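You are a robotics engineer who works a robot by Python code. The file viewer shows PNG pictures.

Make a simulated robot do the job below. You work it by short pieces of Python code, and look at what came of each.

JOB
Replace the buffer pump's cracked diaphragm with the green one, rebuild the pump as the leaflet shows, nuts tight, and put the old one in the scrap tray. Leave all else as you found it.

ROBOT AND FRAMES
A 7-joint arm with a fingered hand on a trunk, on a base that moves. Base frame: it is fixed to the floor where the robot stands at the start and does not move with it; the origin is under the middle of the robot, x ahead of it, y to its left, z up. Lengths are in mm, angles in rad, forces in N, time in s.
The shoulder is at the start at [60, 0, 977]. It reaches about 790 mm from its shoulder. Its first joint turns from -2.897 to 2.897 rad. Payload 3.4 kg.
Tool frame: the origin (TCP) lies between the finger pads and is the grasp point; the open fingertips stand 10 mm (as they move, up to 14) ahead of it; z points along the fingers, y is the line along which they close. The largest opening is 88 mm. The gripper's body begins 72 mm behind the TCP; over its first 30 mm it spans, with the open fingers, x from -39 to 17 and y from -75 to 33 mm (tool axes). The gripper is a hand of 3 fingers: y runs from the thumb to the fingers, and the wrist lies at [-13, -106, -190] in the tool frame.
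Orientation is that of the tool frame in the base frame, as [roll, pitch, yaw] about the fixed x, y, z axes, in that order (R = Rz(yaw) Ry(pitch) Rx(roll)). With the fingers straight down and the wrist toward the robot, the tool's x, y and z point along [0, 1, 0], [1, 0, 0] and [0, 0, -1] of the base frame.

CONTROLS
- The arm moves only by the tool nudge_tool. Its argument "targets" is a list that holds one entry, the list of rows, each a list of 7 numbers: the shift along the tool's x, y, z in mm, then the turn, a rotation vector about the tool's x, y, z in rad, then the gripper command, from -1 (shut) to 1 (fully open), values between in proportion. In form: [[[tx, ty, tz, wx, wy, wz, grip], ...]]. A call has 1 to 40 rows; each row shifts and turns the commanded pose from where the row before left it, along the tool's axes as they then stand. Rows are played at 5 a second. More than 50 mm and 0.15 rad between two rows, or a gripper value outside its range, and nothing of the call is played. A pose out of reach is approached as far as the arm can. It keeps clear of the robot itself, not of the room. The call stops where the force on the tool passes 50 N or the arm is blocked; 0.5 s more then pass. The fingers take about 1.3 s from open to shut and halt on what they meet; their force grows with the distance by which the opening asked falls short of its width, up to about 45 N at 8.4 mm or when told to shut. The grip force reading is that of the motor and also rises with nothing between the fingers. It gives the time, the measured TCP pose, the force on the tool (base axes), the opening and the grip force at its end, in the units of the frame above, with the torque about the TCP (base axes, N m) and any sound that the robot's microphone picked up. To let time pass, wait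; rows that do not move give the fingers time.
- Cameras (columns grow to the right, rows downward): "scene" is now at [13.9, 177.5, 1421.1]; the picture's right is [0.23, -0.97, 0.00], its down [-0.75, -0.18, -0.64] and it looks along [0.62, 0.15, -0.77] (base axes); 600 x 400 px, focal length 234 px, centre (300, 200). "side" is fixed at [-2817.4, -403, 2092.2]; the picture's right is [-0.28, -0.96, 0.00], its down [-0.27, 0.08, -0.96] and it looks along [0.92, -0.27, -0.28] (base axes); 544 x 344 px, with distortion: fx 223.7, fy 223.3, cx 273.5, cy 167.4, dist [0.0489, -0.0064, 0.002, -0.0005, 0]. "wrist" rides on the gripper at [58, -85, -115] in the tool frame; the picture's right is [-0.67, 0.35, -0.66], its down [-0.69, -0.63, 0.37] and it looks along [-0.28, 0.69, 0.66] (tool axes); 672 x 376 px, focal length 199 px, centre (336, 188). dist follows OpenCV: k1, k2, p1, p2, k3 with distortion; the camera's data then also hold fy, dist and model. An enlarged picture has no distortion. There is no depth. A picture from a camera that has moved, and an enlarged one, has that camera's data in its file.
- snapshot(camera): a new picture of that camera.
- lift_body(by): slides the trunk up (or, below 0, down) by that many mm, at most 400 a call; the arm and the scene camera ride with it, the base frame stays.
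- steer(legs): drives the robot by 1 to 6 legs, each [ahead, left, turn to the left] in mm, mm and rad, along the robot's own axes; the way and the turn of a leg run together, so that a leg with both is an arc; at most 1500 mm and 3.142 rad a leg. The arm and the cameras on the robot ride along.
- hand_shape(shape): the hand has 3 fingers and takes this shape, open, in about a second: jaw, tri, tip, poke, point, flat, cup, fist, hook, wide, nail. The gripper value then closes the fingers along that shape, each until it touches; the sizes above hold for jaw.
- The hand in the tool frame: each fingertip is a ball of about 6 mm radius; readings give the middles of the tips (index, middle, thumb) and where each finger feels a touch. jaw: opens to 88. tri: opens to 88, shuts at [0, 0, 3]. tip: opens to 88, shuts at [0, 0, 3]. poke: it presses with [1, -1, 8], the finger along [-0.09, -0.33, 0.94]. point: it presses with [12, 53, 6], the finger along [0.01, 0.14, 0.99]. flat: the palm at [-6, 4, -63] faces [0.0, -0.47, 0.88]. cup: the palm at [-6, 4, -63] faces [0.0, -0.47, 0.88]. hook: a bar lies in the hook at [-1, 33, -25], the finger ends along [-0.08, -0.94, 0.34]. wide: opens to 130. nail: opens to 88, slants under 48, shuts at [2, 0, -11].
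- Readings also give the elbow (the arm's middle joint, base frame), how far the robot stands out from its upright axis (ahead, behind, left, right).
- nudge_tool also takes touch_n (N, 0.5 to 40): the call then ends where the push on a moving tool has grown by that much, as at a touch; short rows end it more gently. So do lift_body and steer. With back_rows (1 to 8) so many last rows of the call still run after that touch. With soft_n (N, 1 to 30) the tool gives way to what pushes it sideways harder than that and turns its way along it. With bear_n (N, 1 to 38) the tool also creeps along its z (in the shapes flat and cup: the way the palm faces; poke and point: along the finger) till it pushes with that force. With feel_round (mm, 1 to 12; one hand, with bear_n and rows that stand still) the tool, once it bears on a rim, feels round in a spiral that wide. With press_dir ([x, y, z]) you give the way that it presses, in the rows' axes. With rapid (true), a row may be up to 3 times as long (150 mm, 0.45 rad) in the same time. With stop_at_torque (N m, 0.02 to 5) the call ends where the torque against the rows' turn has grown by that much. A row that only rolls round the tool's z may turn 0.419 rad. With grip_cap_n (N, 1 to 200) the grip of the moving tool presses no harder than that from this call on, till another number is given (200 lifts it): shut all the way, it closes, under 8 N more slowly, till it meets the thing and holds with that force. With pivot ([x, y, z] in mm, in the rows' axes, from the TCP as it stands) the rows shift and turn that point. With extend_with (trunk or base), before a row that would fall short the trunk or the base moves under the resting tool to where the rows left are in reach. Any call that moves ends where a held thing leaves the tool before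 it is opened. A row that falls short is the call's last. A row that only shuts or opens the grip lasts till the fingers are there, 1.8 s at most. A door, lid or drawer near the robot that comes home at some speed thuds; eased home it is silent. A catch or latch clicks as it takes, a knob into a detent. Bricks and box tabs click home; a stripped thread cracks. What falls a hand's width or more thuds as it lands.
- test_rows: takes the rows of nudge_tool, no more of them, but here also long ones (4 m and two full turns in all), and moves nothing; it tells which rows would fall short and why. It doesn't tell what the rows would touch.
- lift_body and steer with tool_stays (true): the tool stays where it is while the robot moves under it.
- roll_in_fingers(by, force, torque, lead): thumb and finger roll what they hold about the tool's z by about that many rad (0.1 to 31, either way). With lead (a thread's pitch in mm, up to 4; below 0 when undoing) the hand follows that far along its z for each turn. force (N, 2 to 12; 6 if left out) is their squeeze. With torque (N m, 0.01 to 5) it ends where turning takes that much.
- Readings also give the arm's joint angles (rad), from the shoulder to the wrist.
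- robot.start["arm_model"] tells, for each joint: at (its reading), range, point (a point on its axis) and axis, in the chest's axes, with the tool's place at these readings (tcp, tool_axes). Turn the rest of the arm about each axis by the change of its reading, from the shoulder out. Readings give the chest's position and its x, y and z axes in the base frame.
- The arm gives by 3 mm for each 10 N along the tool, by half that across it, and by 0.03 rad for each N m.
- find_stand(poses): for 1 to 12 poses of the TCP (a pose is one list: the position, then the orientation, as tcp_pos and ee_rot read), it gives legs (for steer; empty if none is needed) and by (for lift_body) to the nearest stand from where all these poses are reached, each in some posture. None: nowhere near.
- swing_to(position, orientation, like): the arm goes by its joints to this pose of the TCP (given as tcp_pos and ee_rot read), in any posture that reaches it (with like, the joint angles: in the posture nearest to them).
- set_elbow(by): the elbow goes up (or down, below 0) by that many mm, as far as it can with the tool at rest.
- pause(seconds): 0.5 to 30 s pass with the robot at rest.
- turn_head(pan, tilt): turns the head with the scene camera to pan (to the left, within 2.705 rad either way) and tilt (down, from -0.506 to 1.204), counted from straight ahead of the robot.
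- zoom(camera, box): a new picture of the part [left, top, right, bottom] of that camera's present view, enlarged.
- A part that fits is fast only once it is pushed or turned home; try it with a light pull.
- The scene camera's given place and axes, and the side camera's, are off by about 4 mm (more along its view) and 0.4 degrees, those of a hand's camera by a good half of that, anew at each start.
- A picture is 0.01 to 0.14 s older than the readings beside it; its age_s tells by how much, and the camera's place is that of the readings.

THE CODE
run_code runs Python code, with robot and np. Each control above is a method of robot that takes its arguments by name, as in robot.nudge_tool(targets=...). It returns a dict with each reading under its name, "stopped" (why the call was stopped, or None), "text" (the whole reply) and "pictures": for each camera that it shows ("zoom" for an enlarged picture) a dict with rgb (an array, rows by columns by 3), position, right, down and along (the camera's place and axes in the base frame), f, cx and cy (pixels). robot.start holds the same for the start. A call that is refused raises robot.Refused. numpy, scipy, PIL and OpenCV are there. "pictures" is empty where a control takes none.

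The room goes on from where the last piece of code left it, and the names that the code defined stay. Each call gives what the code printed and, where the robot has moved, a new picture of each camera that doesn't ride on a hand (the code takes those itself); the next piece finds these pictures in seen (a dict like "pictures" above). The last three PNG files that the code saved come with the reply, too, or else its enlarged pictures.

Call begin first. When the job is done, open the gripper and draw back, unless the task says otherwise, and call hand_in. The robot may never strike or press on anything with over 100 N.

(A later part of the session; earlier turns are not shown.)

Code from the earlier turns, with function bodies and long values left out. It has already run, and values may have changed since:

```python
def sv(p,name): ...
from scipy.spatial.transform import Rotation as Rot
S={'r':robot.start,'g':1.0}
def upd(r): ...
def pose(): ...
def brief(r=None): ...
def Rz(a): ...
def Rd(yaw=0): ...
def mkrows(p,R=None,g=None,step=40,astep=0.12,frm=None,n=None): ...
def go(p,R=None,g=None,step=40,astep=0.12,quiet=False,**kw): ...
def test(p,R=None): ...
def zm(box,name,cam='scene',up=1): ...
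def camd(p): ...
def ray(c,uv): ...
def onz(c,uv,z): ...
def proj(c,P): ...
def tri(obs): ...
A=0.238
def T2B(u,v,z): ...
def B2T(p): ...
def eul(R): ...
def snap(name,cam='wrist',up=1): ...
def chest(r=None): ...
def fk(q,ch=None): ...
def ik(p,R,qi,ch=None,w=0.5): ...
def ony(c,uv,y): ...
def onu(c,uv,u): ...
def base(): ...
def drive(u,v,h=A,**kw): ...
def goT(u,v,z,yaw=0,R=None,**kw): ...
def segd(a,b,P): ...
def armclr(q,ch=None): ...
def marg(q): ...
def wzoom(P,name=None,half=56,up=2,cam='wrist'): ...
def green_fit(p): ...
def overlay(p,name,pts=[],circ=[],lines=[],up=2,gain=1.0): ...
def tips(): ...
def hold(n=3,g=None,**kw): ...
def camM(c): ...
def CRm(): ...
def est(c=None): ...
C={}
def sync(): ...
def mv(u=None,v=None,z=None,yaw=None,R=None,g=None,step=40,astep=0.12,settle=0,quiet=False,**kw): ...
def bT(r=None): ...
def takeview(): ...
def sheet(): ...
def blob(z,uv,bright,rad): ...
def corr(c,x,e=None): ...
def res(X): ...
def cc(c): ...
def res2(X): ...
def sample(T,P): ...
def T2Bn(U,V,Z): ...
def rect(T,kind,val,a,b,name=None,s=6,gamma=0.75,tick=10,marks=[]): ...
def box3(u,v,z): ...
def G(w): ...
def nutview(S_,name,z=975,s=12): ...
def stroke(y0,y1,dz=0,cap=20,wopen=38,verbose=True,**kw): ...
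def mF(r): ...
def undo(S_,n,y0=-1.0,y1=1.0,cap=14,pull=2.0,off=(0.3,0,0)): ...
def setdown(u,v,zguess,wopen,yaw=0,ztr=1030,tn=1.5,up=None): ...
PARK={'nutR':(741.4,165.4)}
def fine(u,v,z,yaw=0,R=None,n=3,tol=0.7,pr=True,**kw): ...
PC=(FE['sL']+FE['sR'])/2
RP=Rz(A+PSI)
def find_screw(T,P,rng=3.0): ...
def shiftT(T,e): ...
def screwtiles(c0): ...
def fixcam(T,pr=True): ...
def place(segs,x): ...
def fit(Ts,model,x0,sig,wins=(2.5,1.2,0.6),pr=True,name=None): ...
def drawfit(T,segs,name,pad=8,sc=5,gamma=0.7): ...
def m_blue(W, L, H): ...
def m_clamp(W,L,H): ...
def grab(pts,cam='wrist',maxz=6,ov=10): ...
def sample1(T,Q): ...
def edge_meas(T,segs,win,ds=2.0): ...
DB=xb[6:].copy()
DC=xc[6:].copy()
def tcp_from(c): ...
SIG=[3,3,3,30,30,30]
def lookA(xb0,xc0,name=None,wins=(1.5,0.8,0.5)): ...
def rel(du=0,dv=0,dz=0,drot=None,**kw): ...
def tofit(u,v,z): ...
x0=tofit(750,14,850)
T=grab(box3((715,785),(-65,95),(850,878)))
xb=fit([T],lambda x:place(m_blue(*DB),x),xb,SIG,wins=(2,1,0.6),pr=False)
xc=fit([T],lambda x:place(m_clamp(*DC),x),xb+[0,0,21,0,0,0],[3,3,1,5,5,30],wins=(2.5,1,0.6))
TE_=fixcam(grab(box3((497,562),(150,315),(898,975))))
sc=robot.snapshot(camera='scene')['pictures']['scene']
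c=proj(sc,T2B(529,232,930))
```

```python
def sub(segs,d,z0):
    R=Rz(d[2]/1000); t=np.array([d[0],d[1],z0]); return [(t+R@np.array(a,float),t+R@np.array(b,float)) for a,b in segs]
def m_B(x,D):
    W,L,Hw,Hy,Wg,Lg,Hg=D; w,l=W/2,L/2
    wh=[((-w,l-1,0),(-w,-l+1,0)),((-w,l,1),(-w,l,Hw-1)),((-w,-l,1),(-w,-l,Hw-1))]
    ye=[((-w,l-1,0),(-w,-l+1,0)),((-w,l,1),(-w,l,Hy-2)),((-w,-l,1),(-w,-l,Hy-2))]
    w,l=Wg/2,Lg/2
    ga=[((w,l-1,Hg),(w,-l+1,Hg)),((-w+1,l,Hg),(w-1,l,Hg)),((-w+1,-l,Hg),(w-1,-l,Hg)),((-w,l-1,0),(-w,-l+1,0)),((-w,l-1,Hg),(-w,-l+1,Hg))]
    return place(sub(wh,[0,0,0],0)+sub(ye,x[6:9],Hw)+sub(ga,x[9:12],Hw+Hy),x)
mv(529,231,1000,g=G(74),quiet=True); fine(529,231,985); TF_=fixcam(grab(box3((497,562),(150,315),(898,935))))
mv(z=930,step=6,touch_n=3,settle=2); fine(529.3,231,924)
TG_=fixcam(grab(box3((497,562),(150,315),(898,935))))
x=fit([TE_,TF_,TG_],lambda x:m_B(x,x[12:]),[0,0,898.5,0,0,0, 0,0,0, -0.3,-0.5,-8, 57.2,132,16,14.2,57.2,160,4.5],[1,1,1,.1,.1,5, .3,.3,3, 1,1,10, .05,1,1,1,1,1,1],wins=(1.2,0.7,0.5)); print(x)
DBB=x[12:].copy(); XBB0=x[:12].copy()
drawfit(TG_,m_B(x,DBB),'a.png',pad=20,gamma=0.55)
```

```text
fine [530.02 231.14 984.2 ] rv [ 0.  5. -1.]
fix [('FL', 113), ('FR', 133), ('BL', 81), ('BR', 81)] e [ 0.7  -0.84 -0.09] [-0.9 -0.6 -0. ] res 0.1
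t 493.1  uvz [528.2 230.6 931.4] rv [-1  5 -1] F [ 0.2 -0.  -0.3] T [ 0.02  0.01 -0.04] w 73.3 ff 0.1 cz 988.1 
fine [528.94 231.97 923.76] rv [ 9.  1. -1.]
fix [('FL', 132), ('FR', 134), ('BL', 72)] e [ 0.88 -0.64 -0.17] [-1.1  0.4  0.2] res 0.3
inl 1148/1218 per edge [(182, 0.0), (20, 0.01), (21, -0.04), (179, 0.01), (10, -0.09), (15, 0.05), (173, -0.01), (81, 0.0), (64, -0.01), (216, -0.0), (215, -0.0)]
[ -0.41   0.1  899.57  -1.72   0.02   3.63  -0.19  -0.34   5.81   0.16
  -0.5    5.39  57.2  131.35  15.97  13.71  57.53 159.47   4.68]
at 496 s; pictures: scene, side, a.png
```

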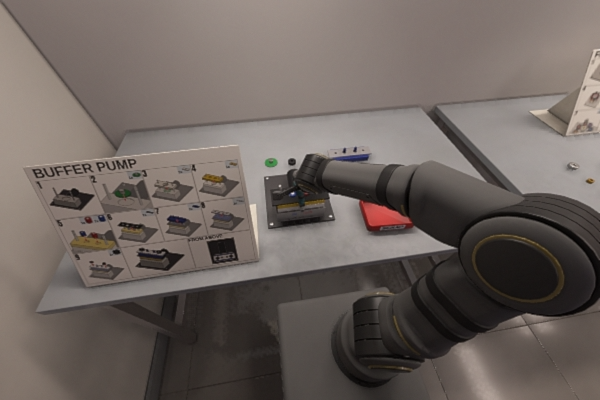

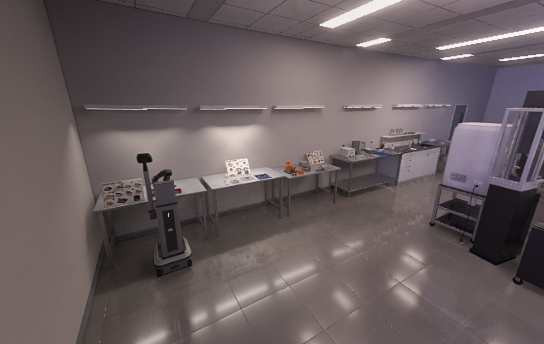

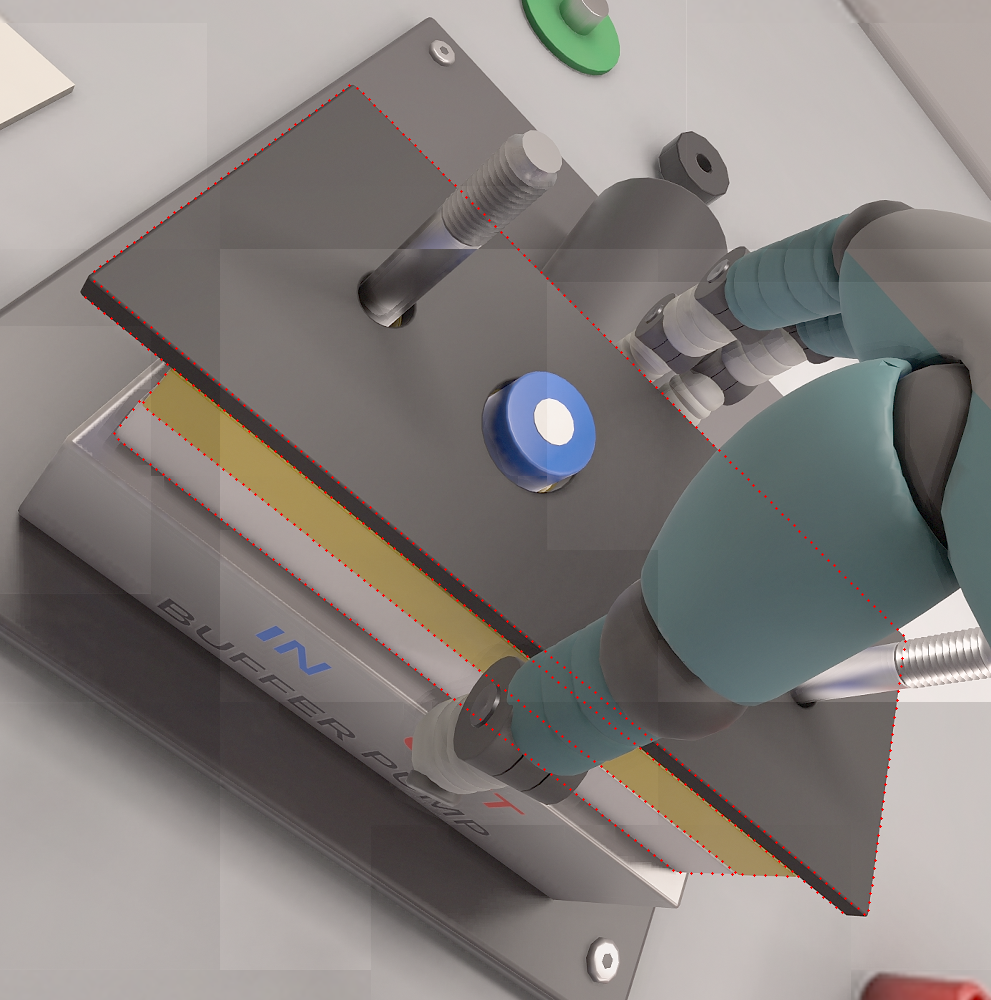

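```python
hold(1,g=G(68))
r=mv(z=910,step=1,touch_n=1.5); print(B2T(est()[0]),r.get('touch'),r['fingertips'])
rel(dz=1.2,settle=3); print(B2T(est()[0]))
hold(1,g=G(60)); bT(); hold(1,g=-1,grip_cap_n=22); hold(4); bT(); print(S['r']['fingertips'])
SIGB=[3,3,3,30,30,30,1,1,15,1,1,15]
def lookB(x0,name=None,wins=(1.5,0.8,0.5),fix=True,pr=False):
    cen=B2T(PC+RP@x0[:3])
    T=grab(box3((cen[0]-32,cen[0]+32),(cen[1]-83,cen[1]+83),(x0[2],x0[2]+36)))
    if fix: T=fixcam(T,pr=False)
    x=fit([T],lambda x:m_B(x,DBB),x0,SIGB,wins=wins,pr=pr)
    p,R=tcp_from(T[0]); print('white',x[:6].round(2),'yel',x[6:9].round(2),'gas',x[9:].round(2),'tcp',B2T(p).round(2))
    if name: drawfit(T,m_B(x,DBB),name,pad=20,gamma=0.55)
    return x,T
xB,T=lookB(XBB0,'a.png',wins=(1,0.6))
```

```text
t 500.3 stopped in row 13: the force on the tool changed by as much as was ask uvz [530.1 230.3 915.3] rv [ 8 -2 -1] F [ 0.9 -0.2 -0.5] T [ 0.01 -0.01 -0.03] w 67.8 ff 0.0 cz 988.1 ['touch: [[2.0, 44.4, 8.9], -, -]']
[529.59 230.58 914.92] [[2.0, 44.4, 8.9], None, None] [[4.7, 39.7, 3.2], [-9.4, 39.8, 2.1], [-0.2, -41.0, 1.7]]
t 501.2  uvz [527.5 230.3 916.3] rv [ 8  1 -1] F [-0.3 -0.3  0.2] T [-0.06  0.02  0.01] w 67.6 ff 0.0 cz 988.1 
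[528.28 230.49 916.18]
t 502.3  uvz [527.4 230.1 916.5] rv [10  1 -1] F [-0.4 -0.   0.4] T [-0.05 -0.02 -0.01] w 59.4 ff 0.1 cz 988.1 
t 504.3  uvz [527.7 230.  916.3] rv [ 8  1 -1] F [-0.2 -0.3  0.2] T [-0.02 -0.04 -0.05] w 41.8 ff 21.9 cz 988.1 ['touch: [[5.0, 28.8, 2.7], [-9.6, 28.7, 6.9], [0.6, -28.9, 2.9]]']
[[4.7, 28.8, 2.9], [-8.4, 29.9, 4.6], [0.4, -28.9, 2.9]]
white [  0.3   -0.17 899.5   -1.95  -0.24   1.23] yel [ 0.09  0.77 -1.34] gas [ 0.44  0.79 -1.57] tcp [529.62 229.9  915.92]
at 504 s; pictures: scene, side, a.png
```

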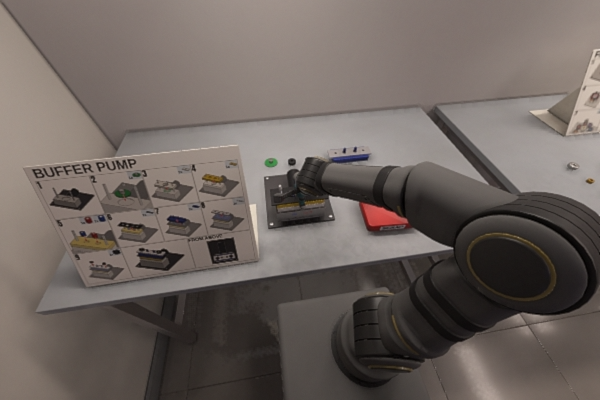

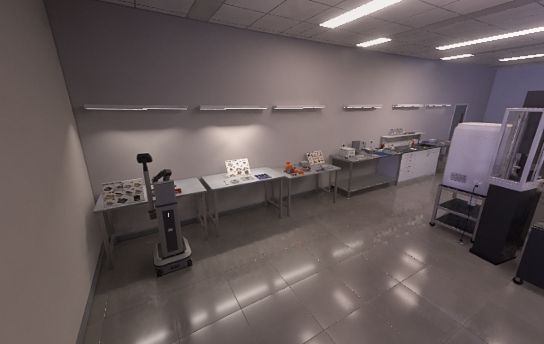

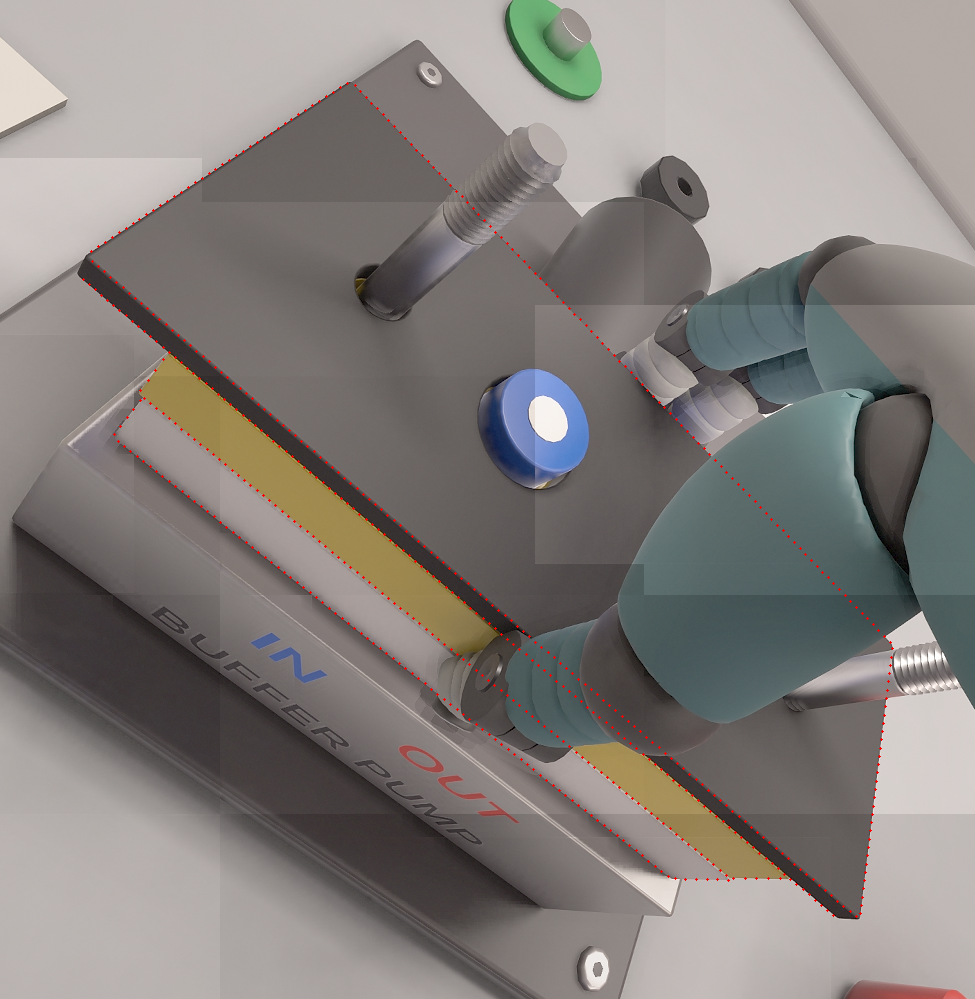

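```python
def dB(dz): d=np.zeros(12); d[2]=dz; return d
r=rel(dz=5,step=1.5,touch_n=9,settle=3); xB,T=lookB(xB+dB(2),wins=(2.5,1.2,0.5))
for k in range(3):
    if r['stopped']: break
    r=rel(-0.6*xB[0],-0.6*xB[1],8,step=2,touch_n=7,settle=3)
    xB,T=lookB(xB+dB(8),wins=(2.5,1.2,0.5))
drawfit(T,m_B(xB,DBB),'a.png',pad=30,gamma=0.55)
```

```text
t 505.9  uvz [529.1 231.8 917.7] rv [ 8  1 -1] F [-0.7 -0.5 -3.5] T [-0.   -0.02  0.  ] w 40.2 ff 22.5 cz 988.1 ['touch: [[4.9, 27.5, 2.4], [-9.9, 27.9, 4.5], [-0.3, -30.3, 2.0]]']
white [ -0.04   0.78 900.94  -7.49  -0.71  -7.29] yel [ 0.28 -0.08  6.25] gas [ 0.6  -0.03  5.41] tcp [530.21 231.27 918.43]
t 507.8  uvz [529.6 228.7 925.8] rv [8 1 1] F [ 1.1  1.  -3.1] T [ 0.   -0.03  0.01] w 40.1 ff 21.9 cz 988.1 ['touch: [[5.4, 27.7, 3.2], [-8.6, 27.7, 4.1], [0.2, -30.0, 2.3]]']
white [ -0.58  -0.6  907.5  -17.98  -8.19 -11.63] yel [ 0.42  0.13 16.56] gas [ 1.05 -0.36 18.35] tcp [529.47 229.64 925.37]
t 509.7 stopped in row 7: the force on the tool changed by as much as was aske uvz [528.9 230.2 933.5] rv [10 -2  1] F [-0.8 -0.2 -8.4] T [-0.02 -0.01 -0.02] w 37.7 ff 21.9 cz 988.3 ['touch: [[7.3, 28.0, 4.4], [-12.0, 27.1, 8.5], [-0.5, -27.9, 3.5]]']
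white [   1.12   -0.06  915.92   -4.21 -121.13  -60.2 ] yel [ 1.02  0.03 60.66] gas [ 2.59 -0.3  62.2 ] tcp [529.9  230.4  933.14]
at 510 s; pictures: scene, side, a.png
```

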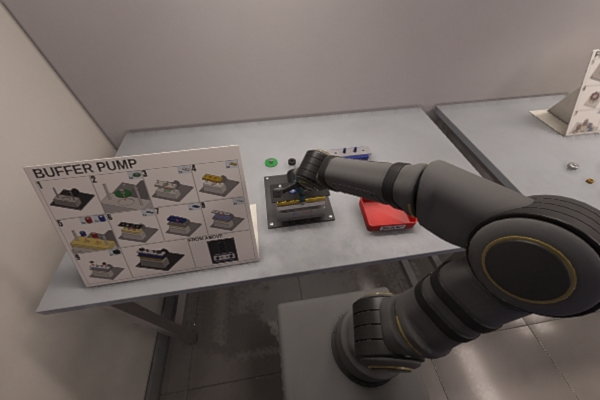

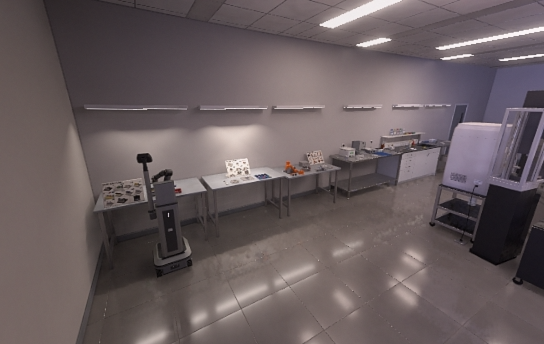

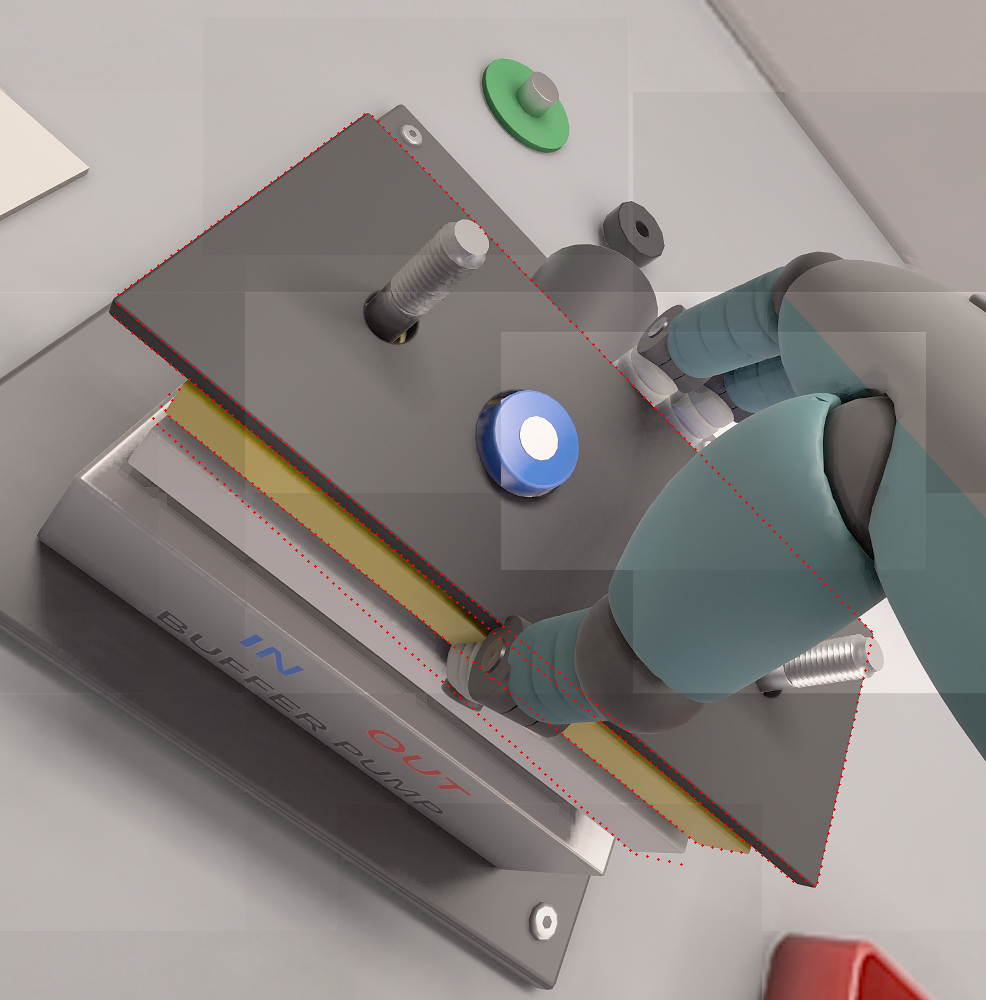

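```python
def szoom(P,name,half=50):
    sc=robot.snapshot(camera='scene')['pictures']['scene']; c=proj(sc,P); return zm(list(np.r_[c-[half,half*2/3],c+[half,half*2/3]]),name,up=2)
szoom(T2B(529,232,915),'b.png',half=45)
rect(T,'front',500.4,(150,315),(880,960),'a.png',s=7,gamma=0.6)
print(S['r']['fingertips'],S['r'].get('touch'))
```

```text
[[4.5, 26.2, 2.6], [-9.5, 28.3, 3.4], [-0.6, -29.3, 2.5]] [[7.3, 28.0, 4.4], [-12.0, 27.1, 8.5], [-0.5, -27.9, 3.5]]
at 510 s; pictures: b.png, a.png
```

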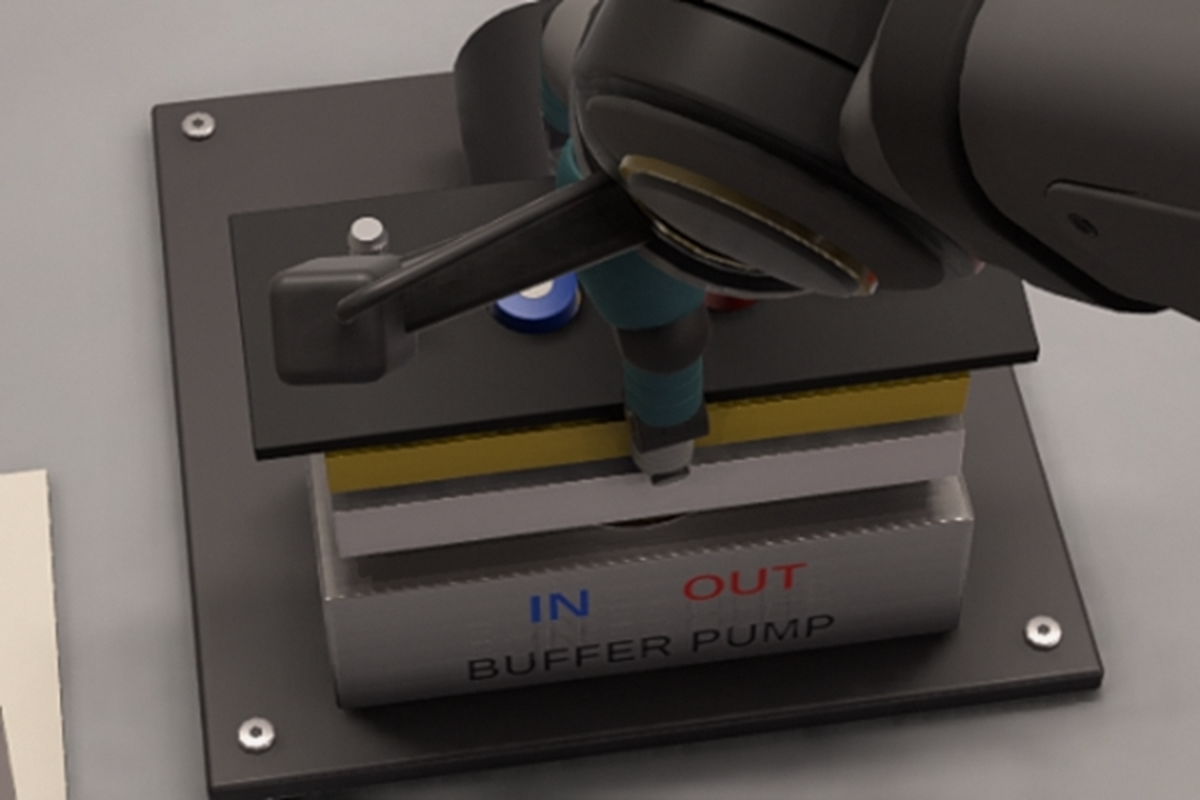

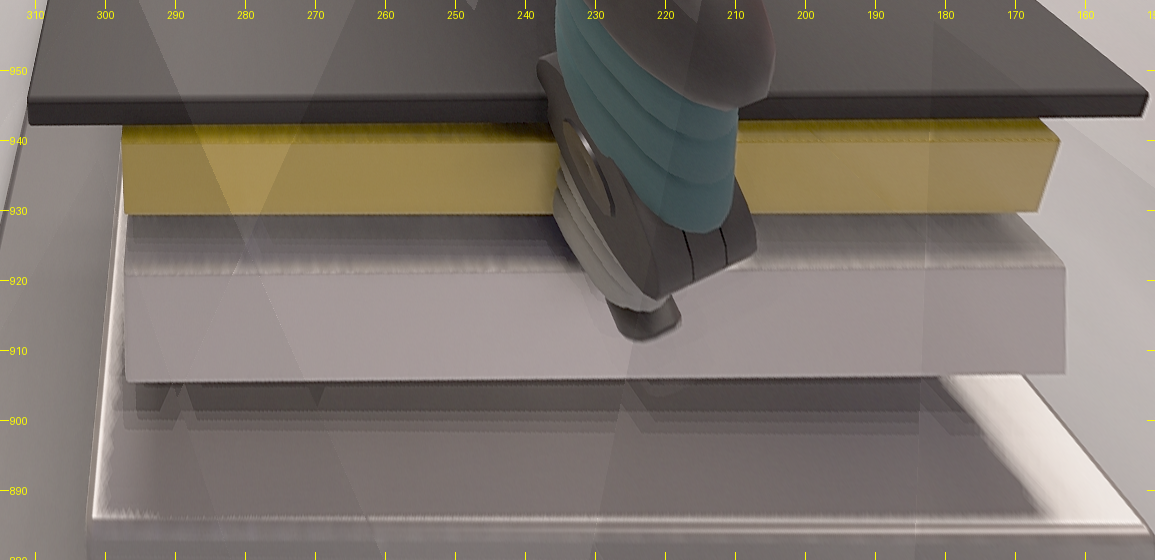

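```python
r=mv(z=923,step=1,touch_n=14,settle=3)
T=fixcam(grab(box3((497,562),(150,315),(898,945))),pr=False); rect(T,'front',500.4,(150,315),(880,960),'a.png',s=7,gamma=0.6)
```

```text
t 512.7  uvz [529.9 230.  923. ] rv [12 -2 -1] F [-2.4  0.8  3.4] T [0.03 0.02 0.  ] w 37.6 ff 22.1 cz 988.1 ['touch: [[8.3, 26.3, 9.5], [-12.0, 26.9, 10.0], [-4.6, -29.7, 4.6]]']
at 513 s; pictures: scene, side, a.png
```

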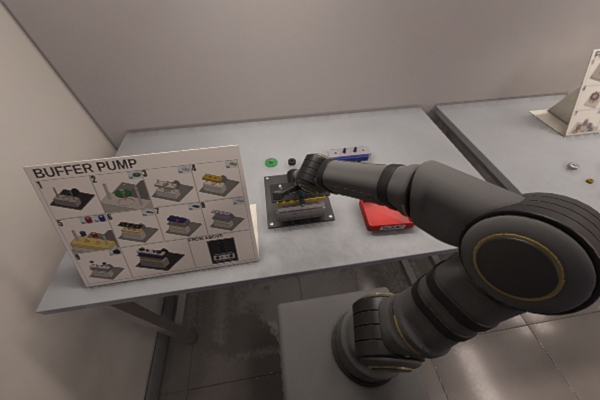

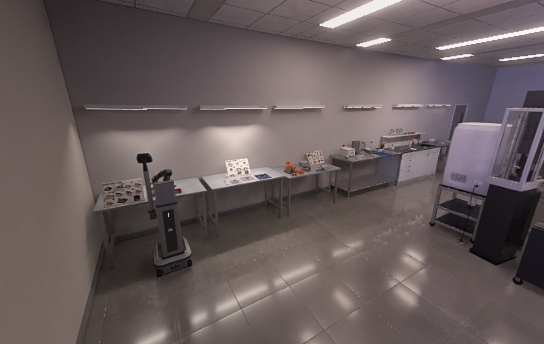

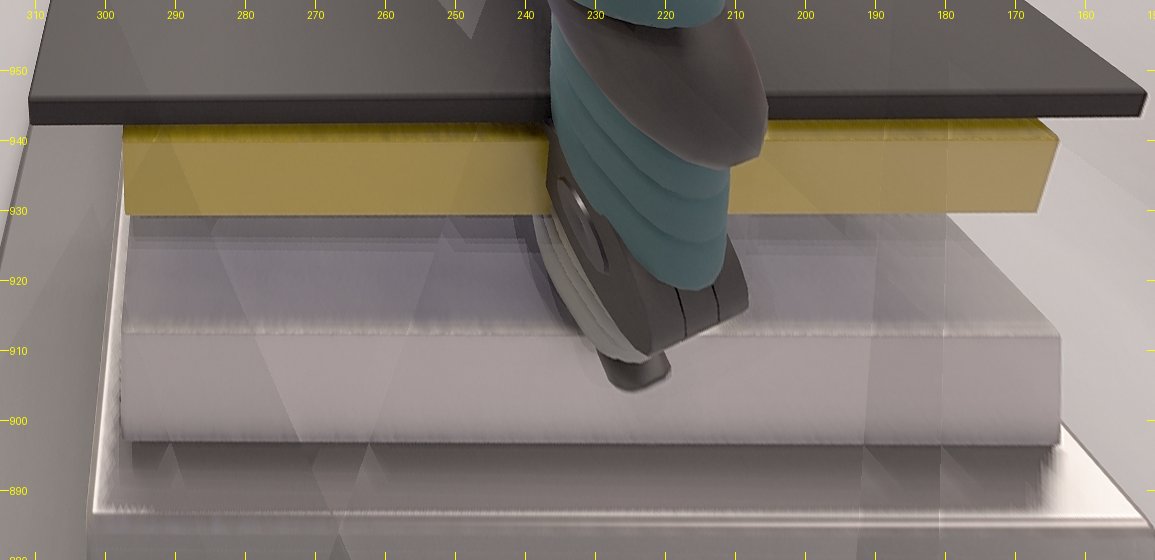

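```python
for cap in (14,8,4):
    hold(3,g=-1,grip_cap_n=cap); bT()
hold(1,g=G(58)); hold(2); bT()
hold(1,g=G(70)); hold(2); bT()
T=fixcam(grab(box3((497,562),(150,315),(898,945))),pr=False); rect(T,'front',500.4,(150,315),(880,960),'a.png',s=7,gamma=0.6)
drawfit(T,m_B(XBB0,DBB),'b.png',pad=30,gamma=0.55)
```

```text
t 513.4  uvz [529.9 229.9 923. ] rv [11 -4 -4] F [-1.9  0.6  3.1] T [ 0.01 -0.01 -0.02] w 37.6 ff 13.8 cz 988.2 ['touch: [[8.4, 26.0, 9.7], [-10.8, 27.0, 9.5], [-4.7, -30.2, 3.7]]']
t 514.1  uvz [530.1 229.8 923. ] rv [11 -2 -2] F [-1.3  0.3  3.6] T [-0.    0.04  0.  ] w 40.7 ff 8.1 cz 988.1 ['touch: [[7.8, 26.2, 9.5], [-12.1, 26.5, 9.6], [-2.2, -30.1, 4.3]]']
t 514.9  uvz [530.2 229.7 923.2] rv [11 -2 -2] F [-0.9  0.3  3.7] T [0.02 0.05 0.02] w 41.3 ff 4.1 cz 988.2 ['touch: [[6.1, 26.6, 8.7], [-11.8, 26.3, 9.6], [-1.8, -29.3, 1.6]]']
t 517.7  uvz [529.9 230.9 924.2] rv [8 3 0] F [-0.3  0.1 -0.1] T [-0.01  0.05 -0.01] w 58.6 ff 0.1 cz 988.1 
t 518.8  uvz [530.1 230.9 924.1] rv [8 3 0] F [ 0.4 -0.  -0.4] T [-0.01  0.04  0.03] w 69.4 ff 0.0 cz 988.1
at 519 s; pictures: scene, side, a.png, b.png
```

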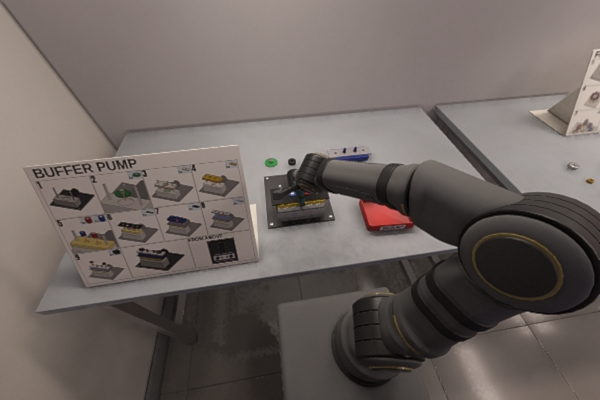

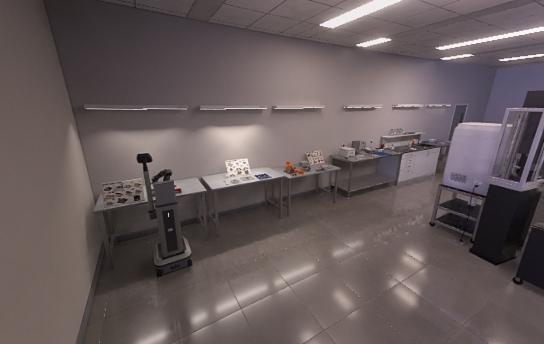

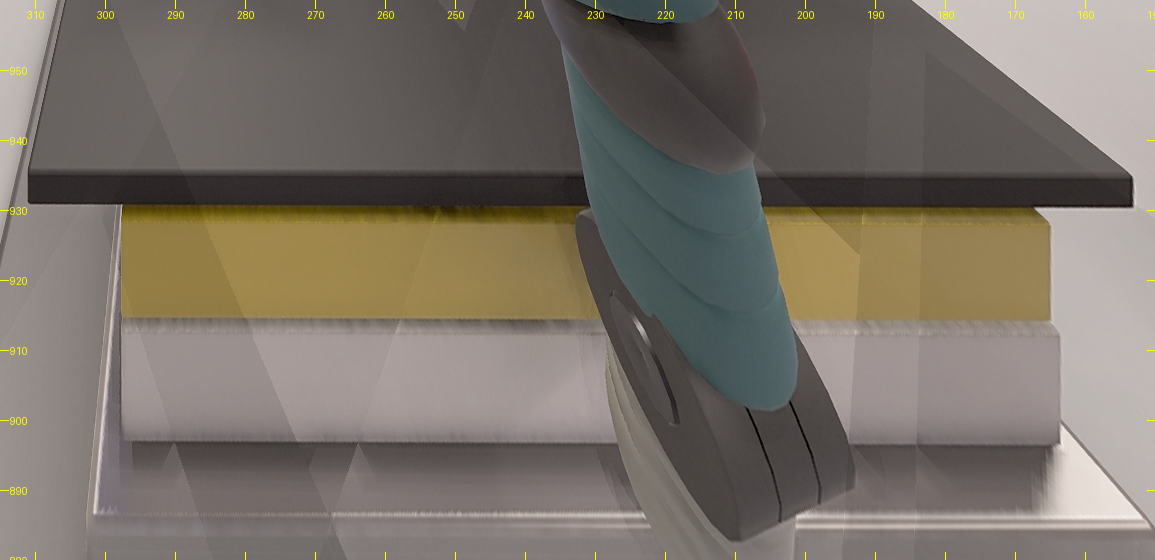

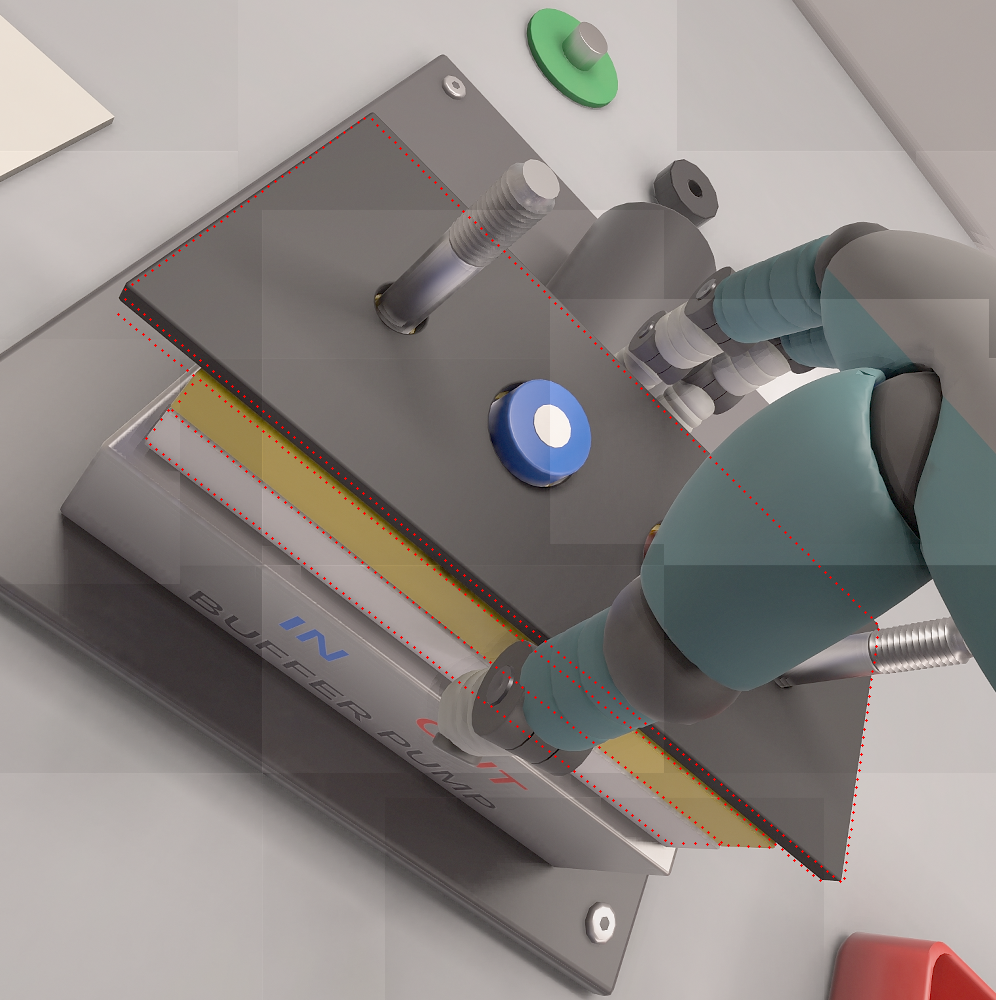

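```python
def m_Y(x,D=None):
    W,L,Hw,Hy,Wg,Lg,Hg=DBB; w,l=W/2,L/2
    ye=[((-w,l-1,0),(-w,-l+1,0)),((-w,l,1),(-w,l,Hy-3)),((-w,-l,1),(-w,-l,Hy-3))]
    w,l=Wg/2,Lg/2
    ga=[((w,l-1,Hg),(w,-l+1,Hg)),((-w+1,l,Hg),(w-1,l,Hg)),((-w+1,-l,Hg),(w-1,-l,Hg)),((-w,l-1,0),(-w,-l+1,0)),((-w,l-1,Hg),(-w,-l+1,Hg))]
    return place(sub(ye,[0,0,0],0)+sub(ga,x[6:9],Hy),x)
def look(model,x0,sig,H,name=None,wins=(1.5,0.8,0.5),fix=True,pr=True,L=83):
    cen=B2T(PC+RP@x0[:3])
    T=grab(box3((cen[0]-32,cen[0]+32),(cen[1]-L,cen[1]+L),(x0[2],x0[2]+H)))
    if fix: T=fixcam(T,pr=False)
    x=fit([T],model,x0,sig,wins=wins,pr=False)
    MM=edge_meas(T,model(x),0.5); sg=np.array(model(x)); rr=np.array([abs((sg[m[0],0]*(1-m[1])+sg[m[0],1]*m[1])@m[2]-m[3]) for m in MM]); si=np.array([m[0] for m in MM])
    p,R=tcp_from(T[0])
    if pr: print('  x',x.round(2),'tcp',B2T(p).round(2),'inl',[int((rr[si==k]<0.2).sum()) for k in range(len(sg))])
    if name: drawfit(T,model(x),name,pad=25,gamma=0.6)
    return x,T
SIGY=[3,3,3,30,30,30,1.5,1.5,20]
fine(529.2,231.2,926)
xY,T=look(m_Y,np.array([0,0,915.5,0,0,0,0.9,0,0]),[3,3,.3,2,2,30,1.5,1.5,20],20,wins=(1.2,0.7,0.5))
hold(1,g=G(61)); hold(1,g=-1,grip_cap_n=12); hold(4); bT(); print(S['r']['fingertips'])
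xY,T=look(m_Y,xY,SIGY,20,'a.png',wins=(1.2,0.7,0.5))
```

```text
fine [528.25 231.9  927.27] rv [ 4. -7.  1.]
  x [ -0.6    0.9  915.56  -0.73   1.09   0.17   1.29  -0.83  -0.65] tcp [529.55 230.6  926.65] inl [54, 1, 0, 48, 27, 23, 62, 68]
t 524.8  uvz [529.1 231.2 927. ] rv [ 6 -5 -1] F [ 0.  -0.2  0.6] T [ 0.04  0.   -0.01] w 45.6 ff 11.2 cz 988.1 ['touch: [[4.6, 28.9, 2.9], [-8.7, 29.5, 3.0], [0.4, -29.4, 2.3]]']
[[4.9, 28.9, 2.7], [-9.4, 29.9, 2.9], [-0.4, -29.2, 2.5]]
  x [  0.28   0.6  915.55  -0.51   1.89  -0.24   0.26   0.23  -0.02] tcp [529.59 230.53 926.81] inl [53, 3, 4, 44, 27, 24, 67, 66]
at 525 s; pictures: scene, side, a.png
```

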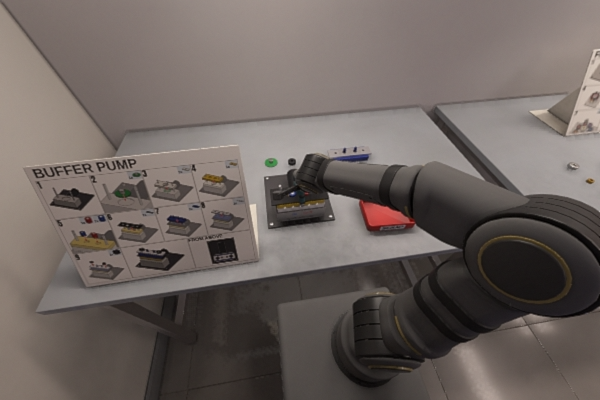

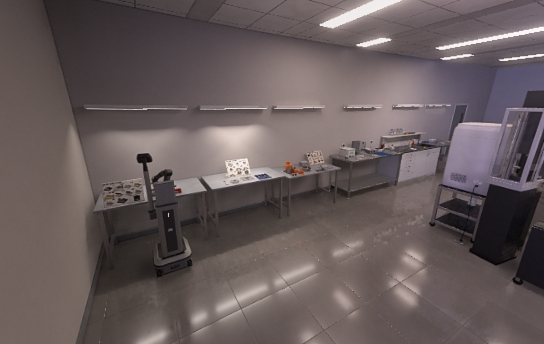

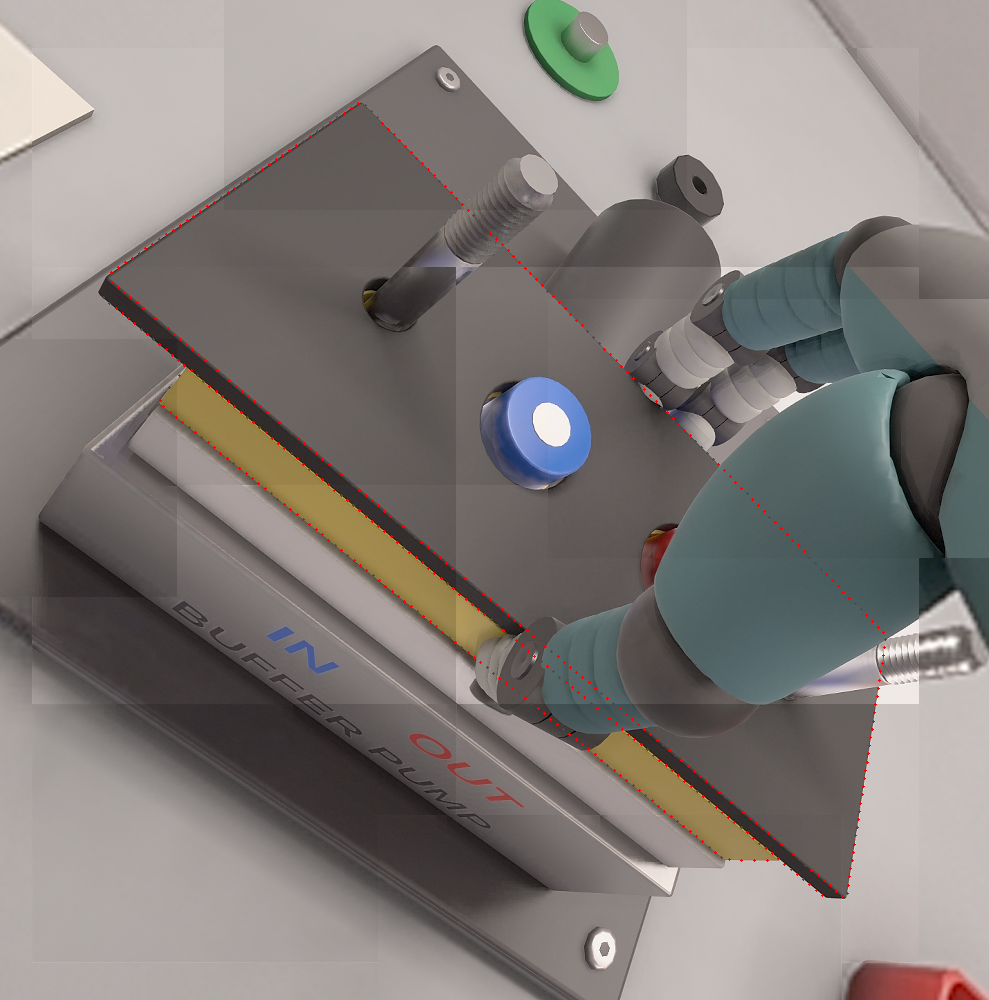

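```python
def liftoff(model,x,sig,H,ztop,dz=7,tn=4,first=4):
    k=0
    while x[2]<ztop:
        d=first if k==0 else dz; k+=1
        r=rel(-0.6*x[0],-0.6*x[1],d,step=1.5,touch_n=tn if k>1 else tn+2,settle=2)
        x0=x.copy(); x0[2]+=d*(0.5 if (k==1 or r['stopped']) else 1)
        x,T=look(model,x0,sig,H,wins=(2.2,1.1,0.5))
        if r['stopped'] or max(abs(x[3]),abs(x[4]))>70: print('HALT'); break
    drawfit(T,model(x),'a.png',pad=30,gamma=0.6)
    return x,T
xY,T=liftoff(m_Y,xY,SIGY,20,981)
```

```text
t 526.0  uvz [528.8 229.7 929.6] rv [ 6 -5 -1] F [ 0.2  0.4 -1.9] T [ 0.03 -0.01 -0.02] w 45.2 ff 11.9 cz 988.1 ['touch: [[5.2, 29.3, 2.8], [-11.0, 29.2, 4.8], [-0.3, -28.8, 2.0]]']
  x [ -1.     0.93 916.97 -16.26   0.92   1.97   0.35  -0.18  -1.35] tcp [528.39 230.68 929.63] inl [52, 2, 4, 43, 27, 25, 68, 70]
t 527.8  uvz [528.  230.9 936.9] rv [ 6 -5 -1] F [ 0.3 -0.2 -1.8] T [ 0.01 -0.    0.03] w 45.3 ff 12.3 cz 988.1 ['touch: [[5.1, 28.9, 3.4], [-9.5, 29.2, 5.0], [0.1, -29.3, 1.5]]']
  x [ -0.89   0.63 924.27 -22.79   4.58   1.73   0.71   0.26  -1.7 ] tcp [528.59 230.51 937.24] inl [55, 3, 4, 43, 27, 23, 66, 70]
t 529.4  uvz [526.8 228.9 943.4] rv [ 6 -5  1] F [ 0.  -0.4 -1.8] T [ 0.03 -0.02  0.02] w 45.3 ff 12.1 cz 988.1 ['touch: [[5.1, 28.9, 3.5], [-9.8, 28.5, 5.1], [-0.1, -29.4, 2.6]]']
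  x [ -0.71  -0.47 930.47 -25.56   5.03   2.64   0.58   0.03  -3.77] tcp [528.74 229.44 943.56] inl [54, 4, 4, 46, 27, 22, 67, 69]
t 531.0  uvz [528.3 230.7 950.4] rv [ 6 -5 -1] F [ 0.1 -0.3 -1.7] T [ 0.01 -0.   -0.02] w 45.3 ff 11.8 cz 988.1 ['touch: [[5.1, 28.1, 2.4], [-10.2, 28.9, 4.0], [-0.1, -28.7, 2.6]]']
  x [ -0.8    0.5  937.13 -27.83   1.15   1.61   0.64  -0.26  -4.19] tcp [528.52 230.42 950.55] inl [51, 4, 4, 47, 27, 27, 65, 67]
t 532.6  uvz [528.3 230.1 957.3] rv [ 4 -5 -1] F [-0.9 -0.1 -1.7] T [0.01 0.01 0.01] w 44.9 ff 11.6 cz 988.1 ['touch: [[5.1, 28.9, 3.8], [-9.3, 29.5, 4.9], [-0.1, -28.7, 2.4]]']
  x [  0.32  -0.19 942.89 -65.78  -1.14   0.5    0.42  -0.24  -1.13] tcp [529.78 230.14 957.11] inl [54, 4, 4, 46, 27, 27, 65, 64]
t 534.2  uvz [529.2 229.5 966.5] rv [ 6 -5 -1] F [-0.1  0.3 -3.1] T [ 0.02 -0.    0.  ] w 45.1 ff 12.1 cz 988.1 ['touch: [[5.1, 28.7, 3.0], [-10.0, 28.5, 5.3], [0.0, -28.7, 2.7]]']
  x [ -0.31  -0.57 949.87 -88.2    2.83  -5.5    0.85  -0.81   2.87] tcp [529.68 229.65 965.18] inl [54, 4, 0, 48, 27, 27, 66, 68]
HALT
at 534 s; pictures: scene, side, a.png
```

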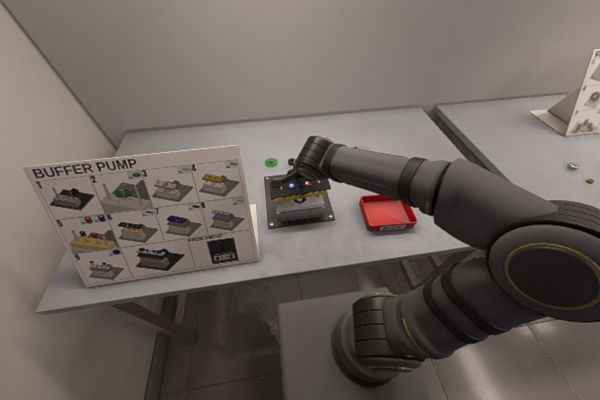

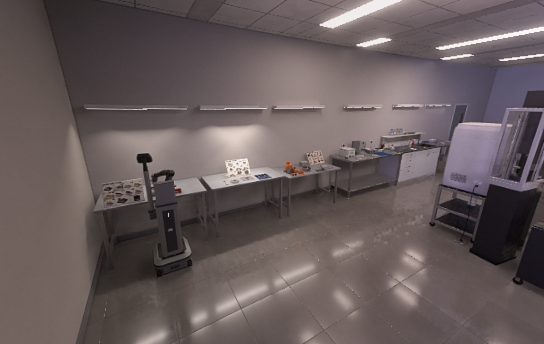

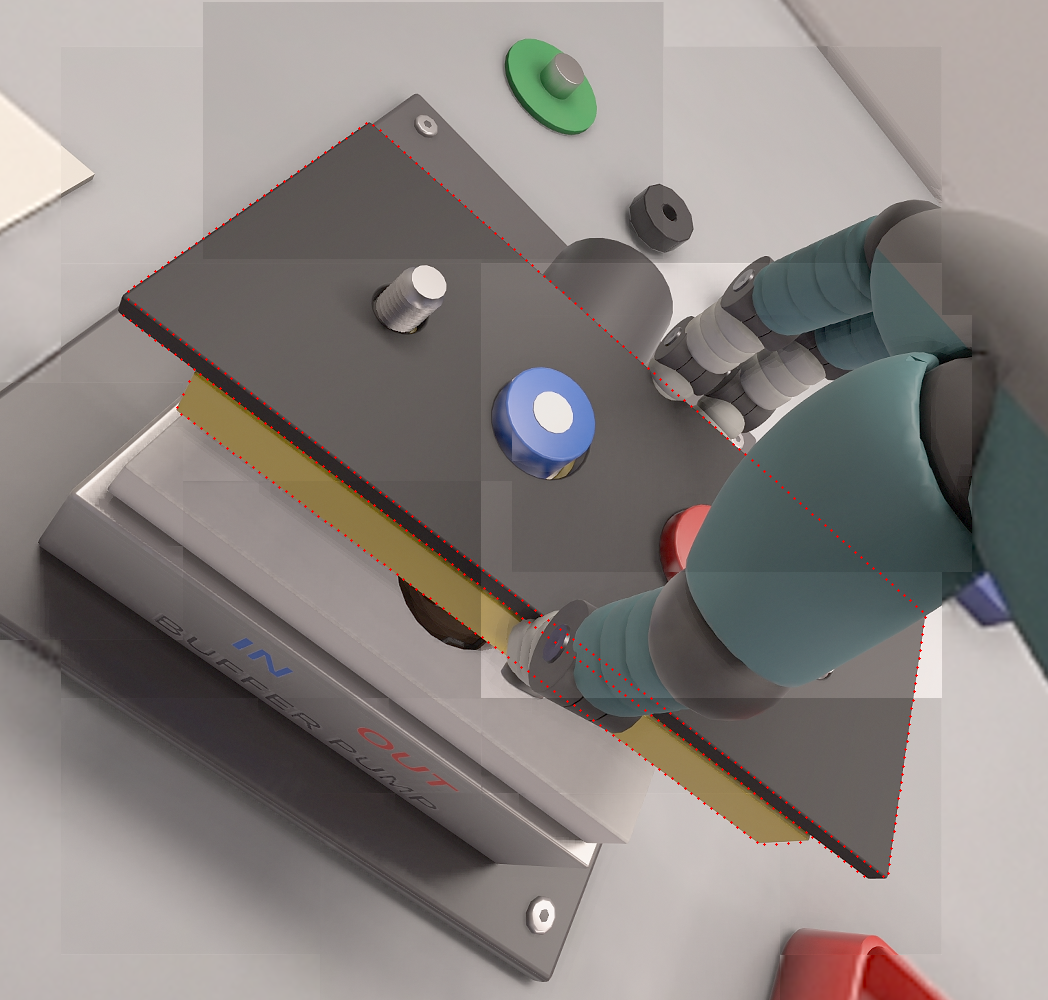

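```python
def correct(x,dz=0,gain=0.7,rgain=0.7,tgt=(0,0),rmax=50,**kw):
    """move the hand so that the held thing (pose x in the pump frame) goes toward level and centred"""
    dr=np.clip(-rgain*np.array(x[3:6]),-rmax,rmax); dr[np.abs(x[3:6])<4]=0
    o=B2T(PC+RP@x[:3]); arm=B2T(pose()[0])-o
    d=np.array([gain*(tgt[0]-x[0]),gain*(tgt[1]-x[1]),dz])+np.cross(dr/1000,arm)
    r=rel(*d,drot=dr,astep=0.02,**kw)
    xp=x.copy(); xp[:2]+=gain*(np.array(tgt)-x[:2]); xp[2]+=dz; xp[3:6]+=dr
    return r,xp
def liftoff(model,x,sig,H,ztop,dz=6,tn=4):
    while x[2]<ztop:
        big=max(abs(x[3]),abs(x[4]))>45
        r,xp=correct(x,0 if big else dz,gain=0.6,step=1.5,touch_n=tn,settle=2)
        x,T=look(model,(xp+x)/2 if (big or r['stopped']) else xp,sig,H,wins=(2.5,1.1,0.5))
        if r['stopped'] or max(abs(x[3]),abs(x[4]))>95: print('HALT'); break
    drawfit(T,model(x),'a.png',pad=30,gamma=0.6)
    return x,T
r,xp=correct(xY,dz=-1,step=1,settle=3,touch_n=5)
xY,T=look(m_Y,(xp+xY)/2,SIGY,20,'a.png',wins=(2.5,1.1,0.5))
```

```text
t 535.6  uvz [528.5 228.6 964.6] rv [54 -7  2] F [-0.3 -0.  -1.9] T [-0.03  0.03 -0.04] w 45.1 ff 12.0 cz 988.1 ['touch: [[5.7, 29.8, 3.5], [-11.2, 29.0, 4.6], [-0.1, -29.1, 2.0]]']
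  x [ -0.66  -0.2  948.71 -31.73   3.12  -1.45   0.89  -0.74  -1.21] tcp [529.36 229.43 963.81] inl [54, 4, 4, 48, 27, 27, 63, 69]
at 536 s; pictures: scene, side, a.png
```

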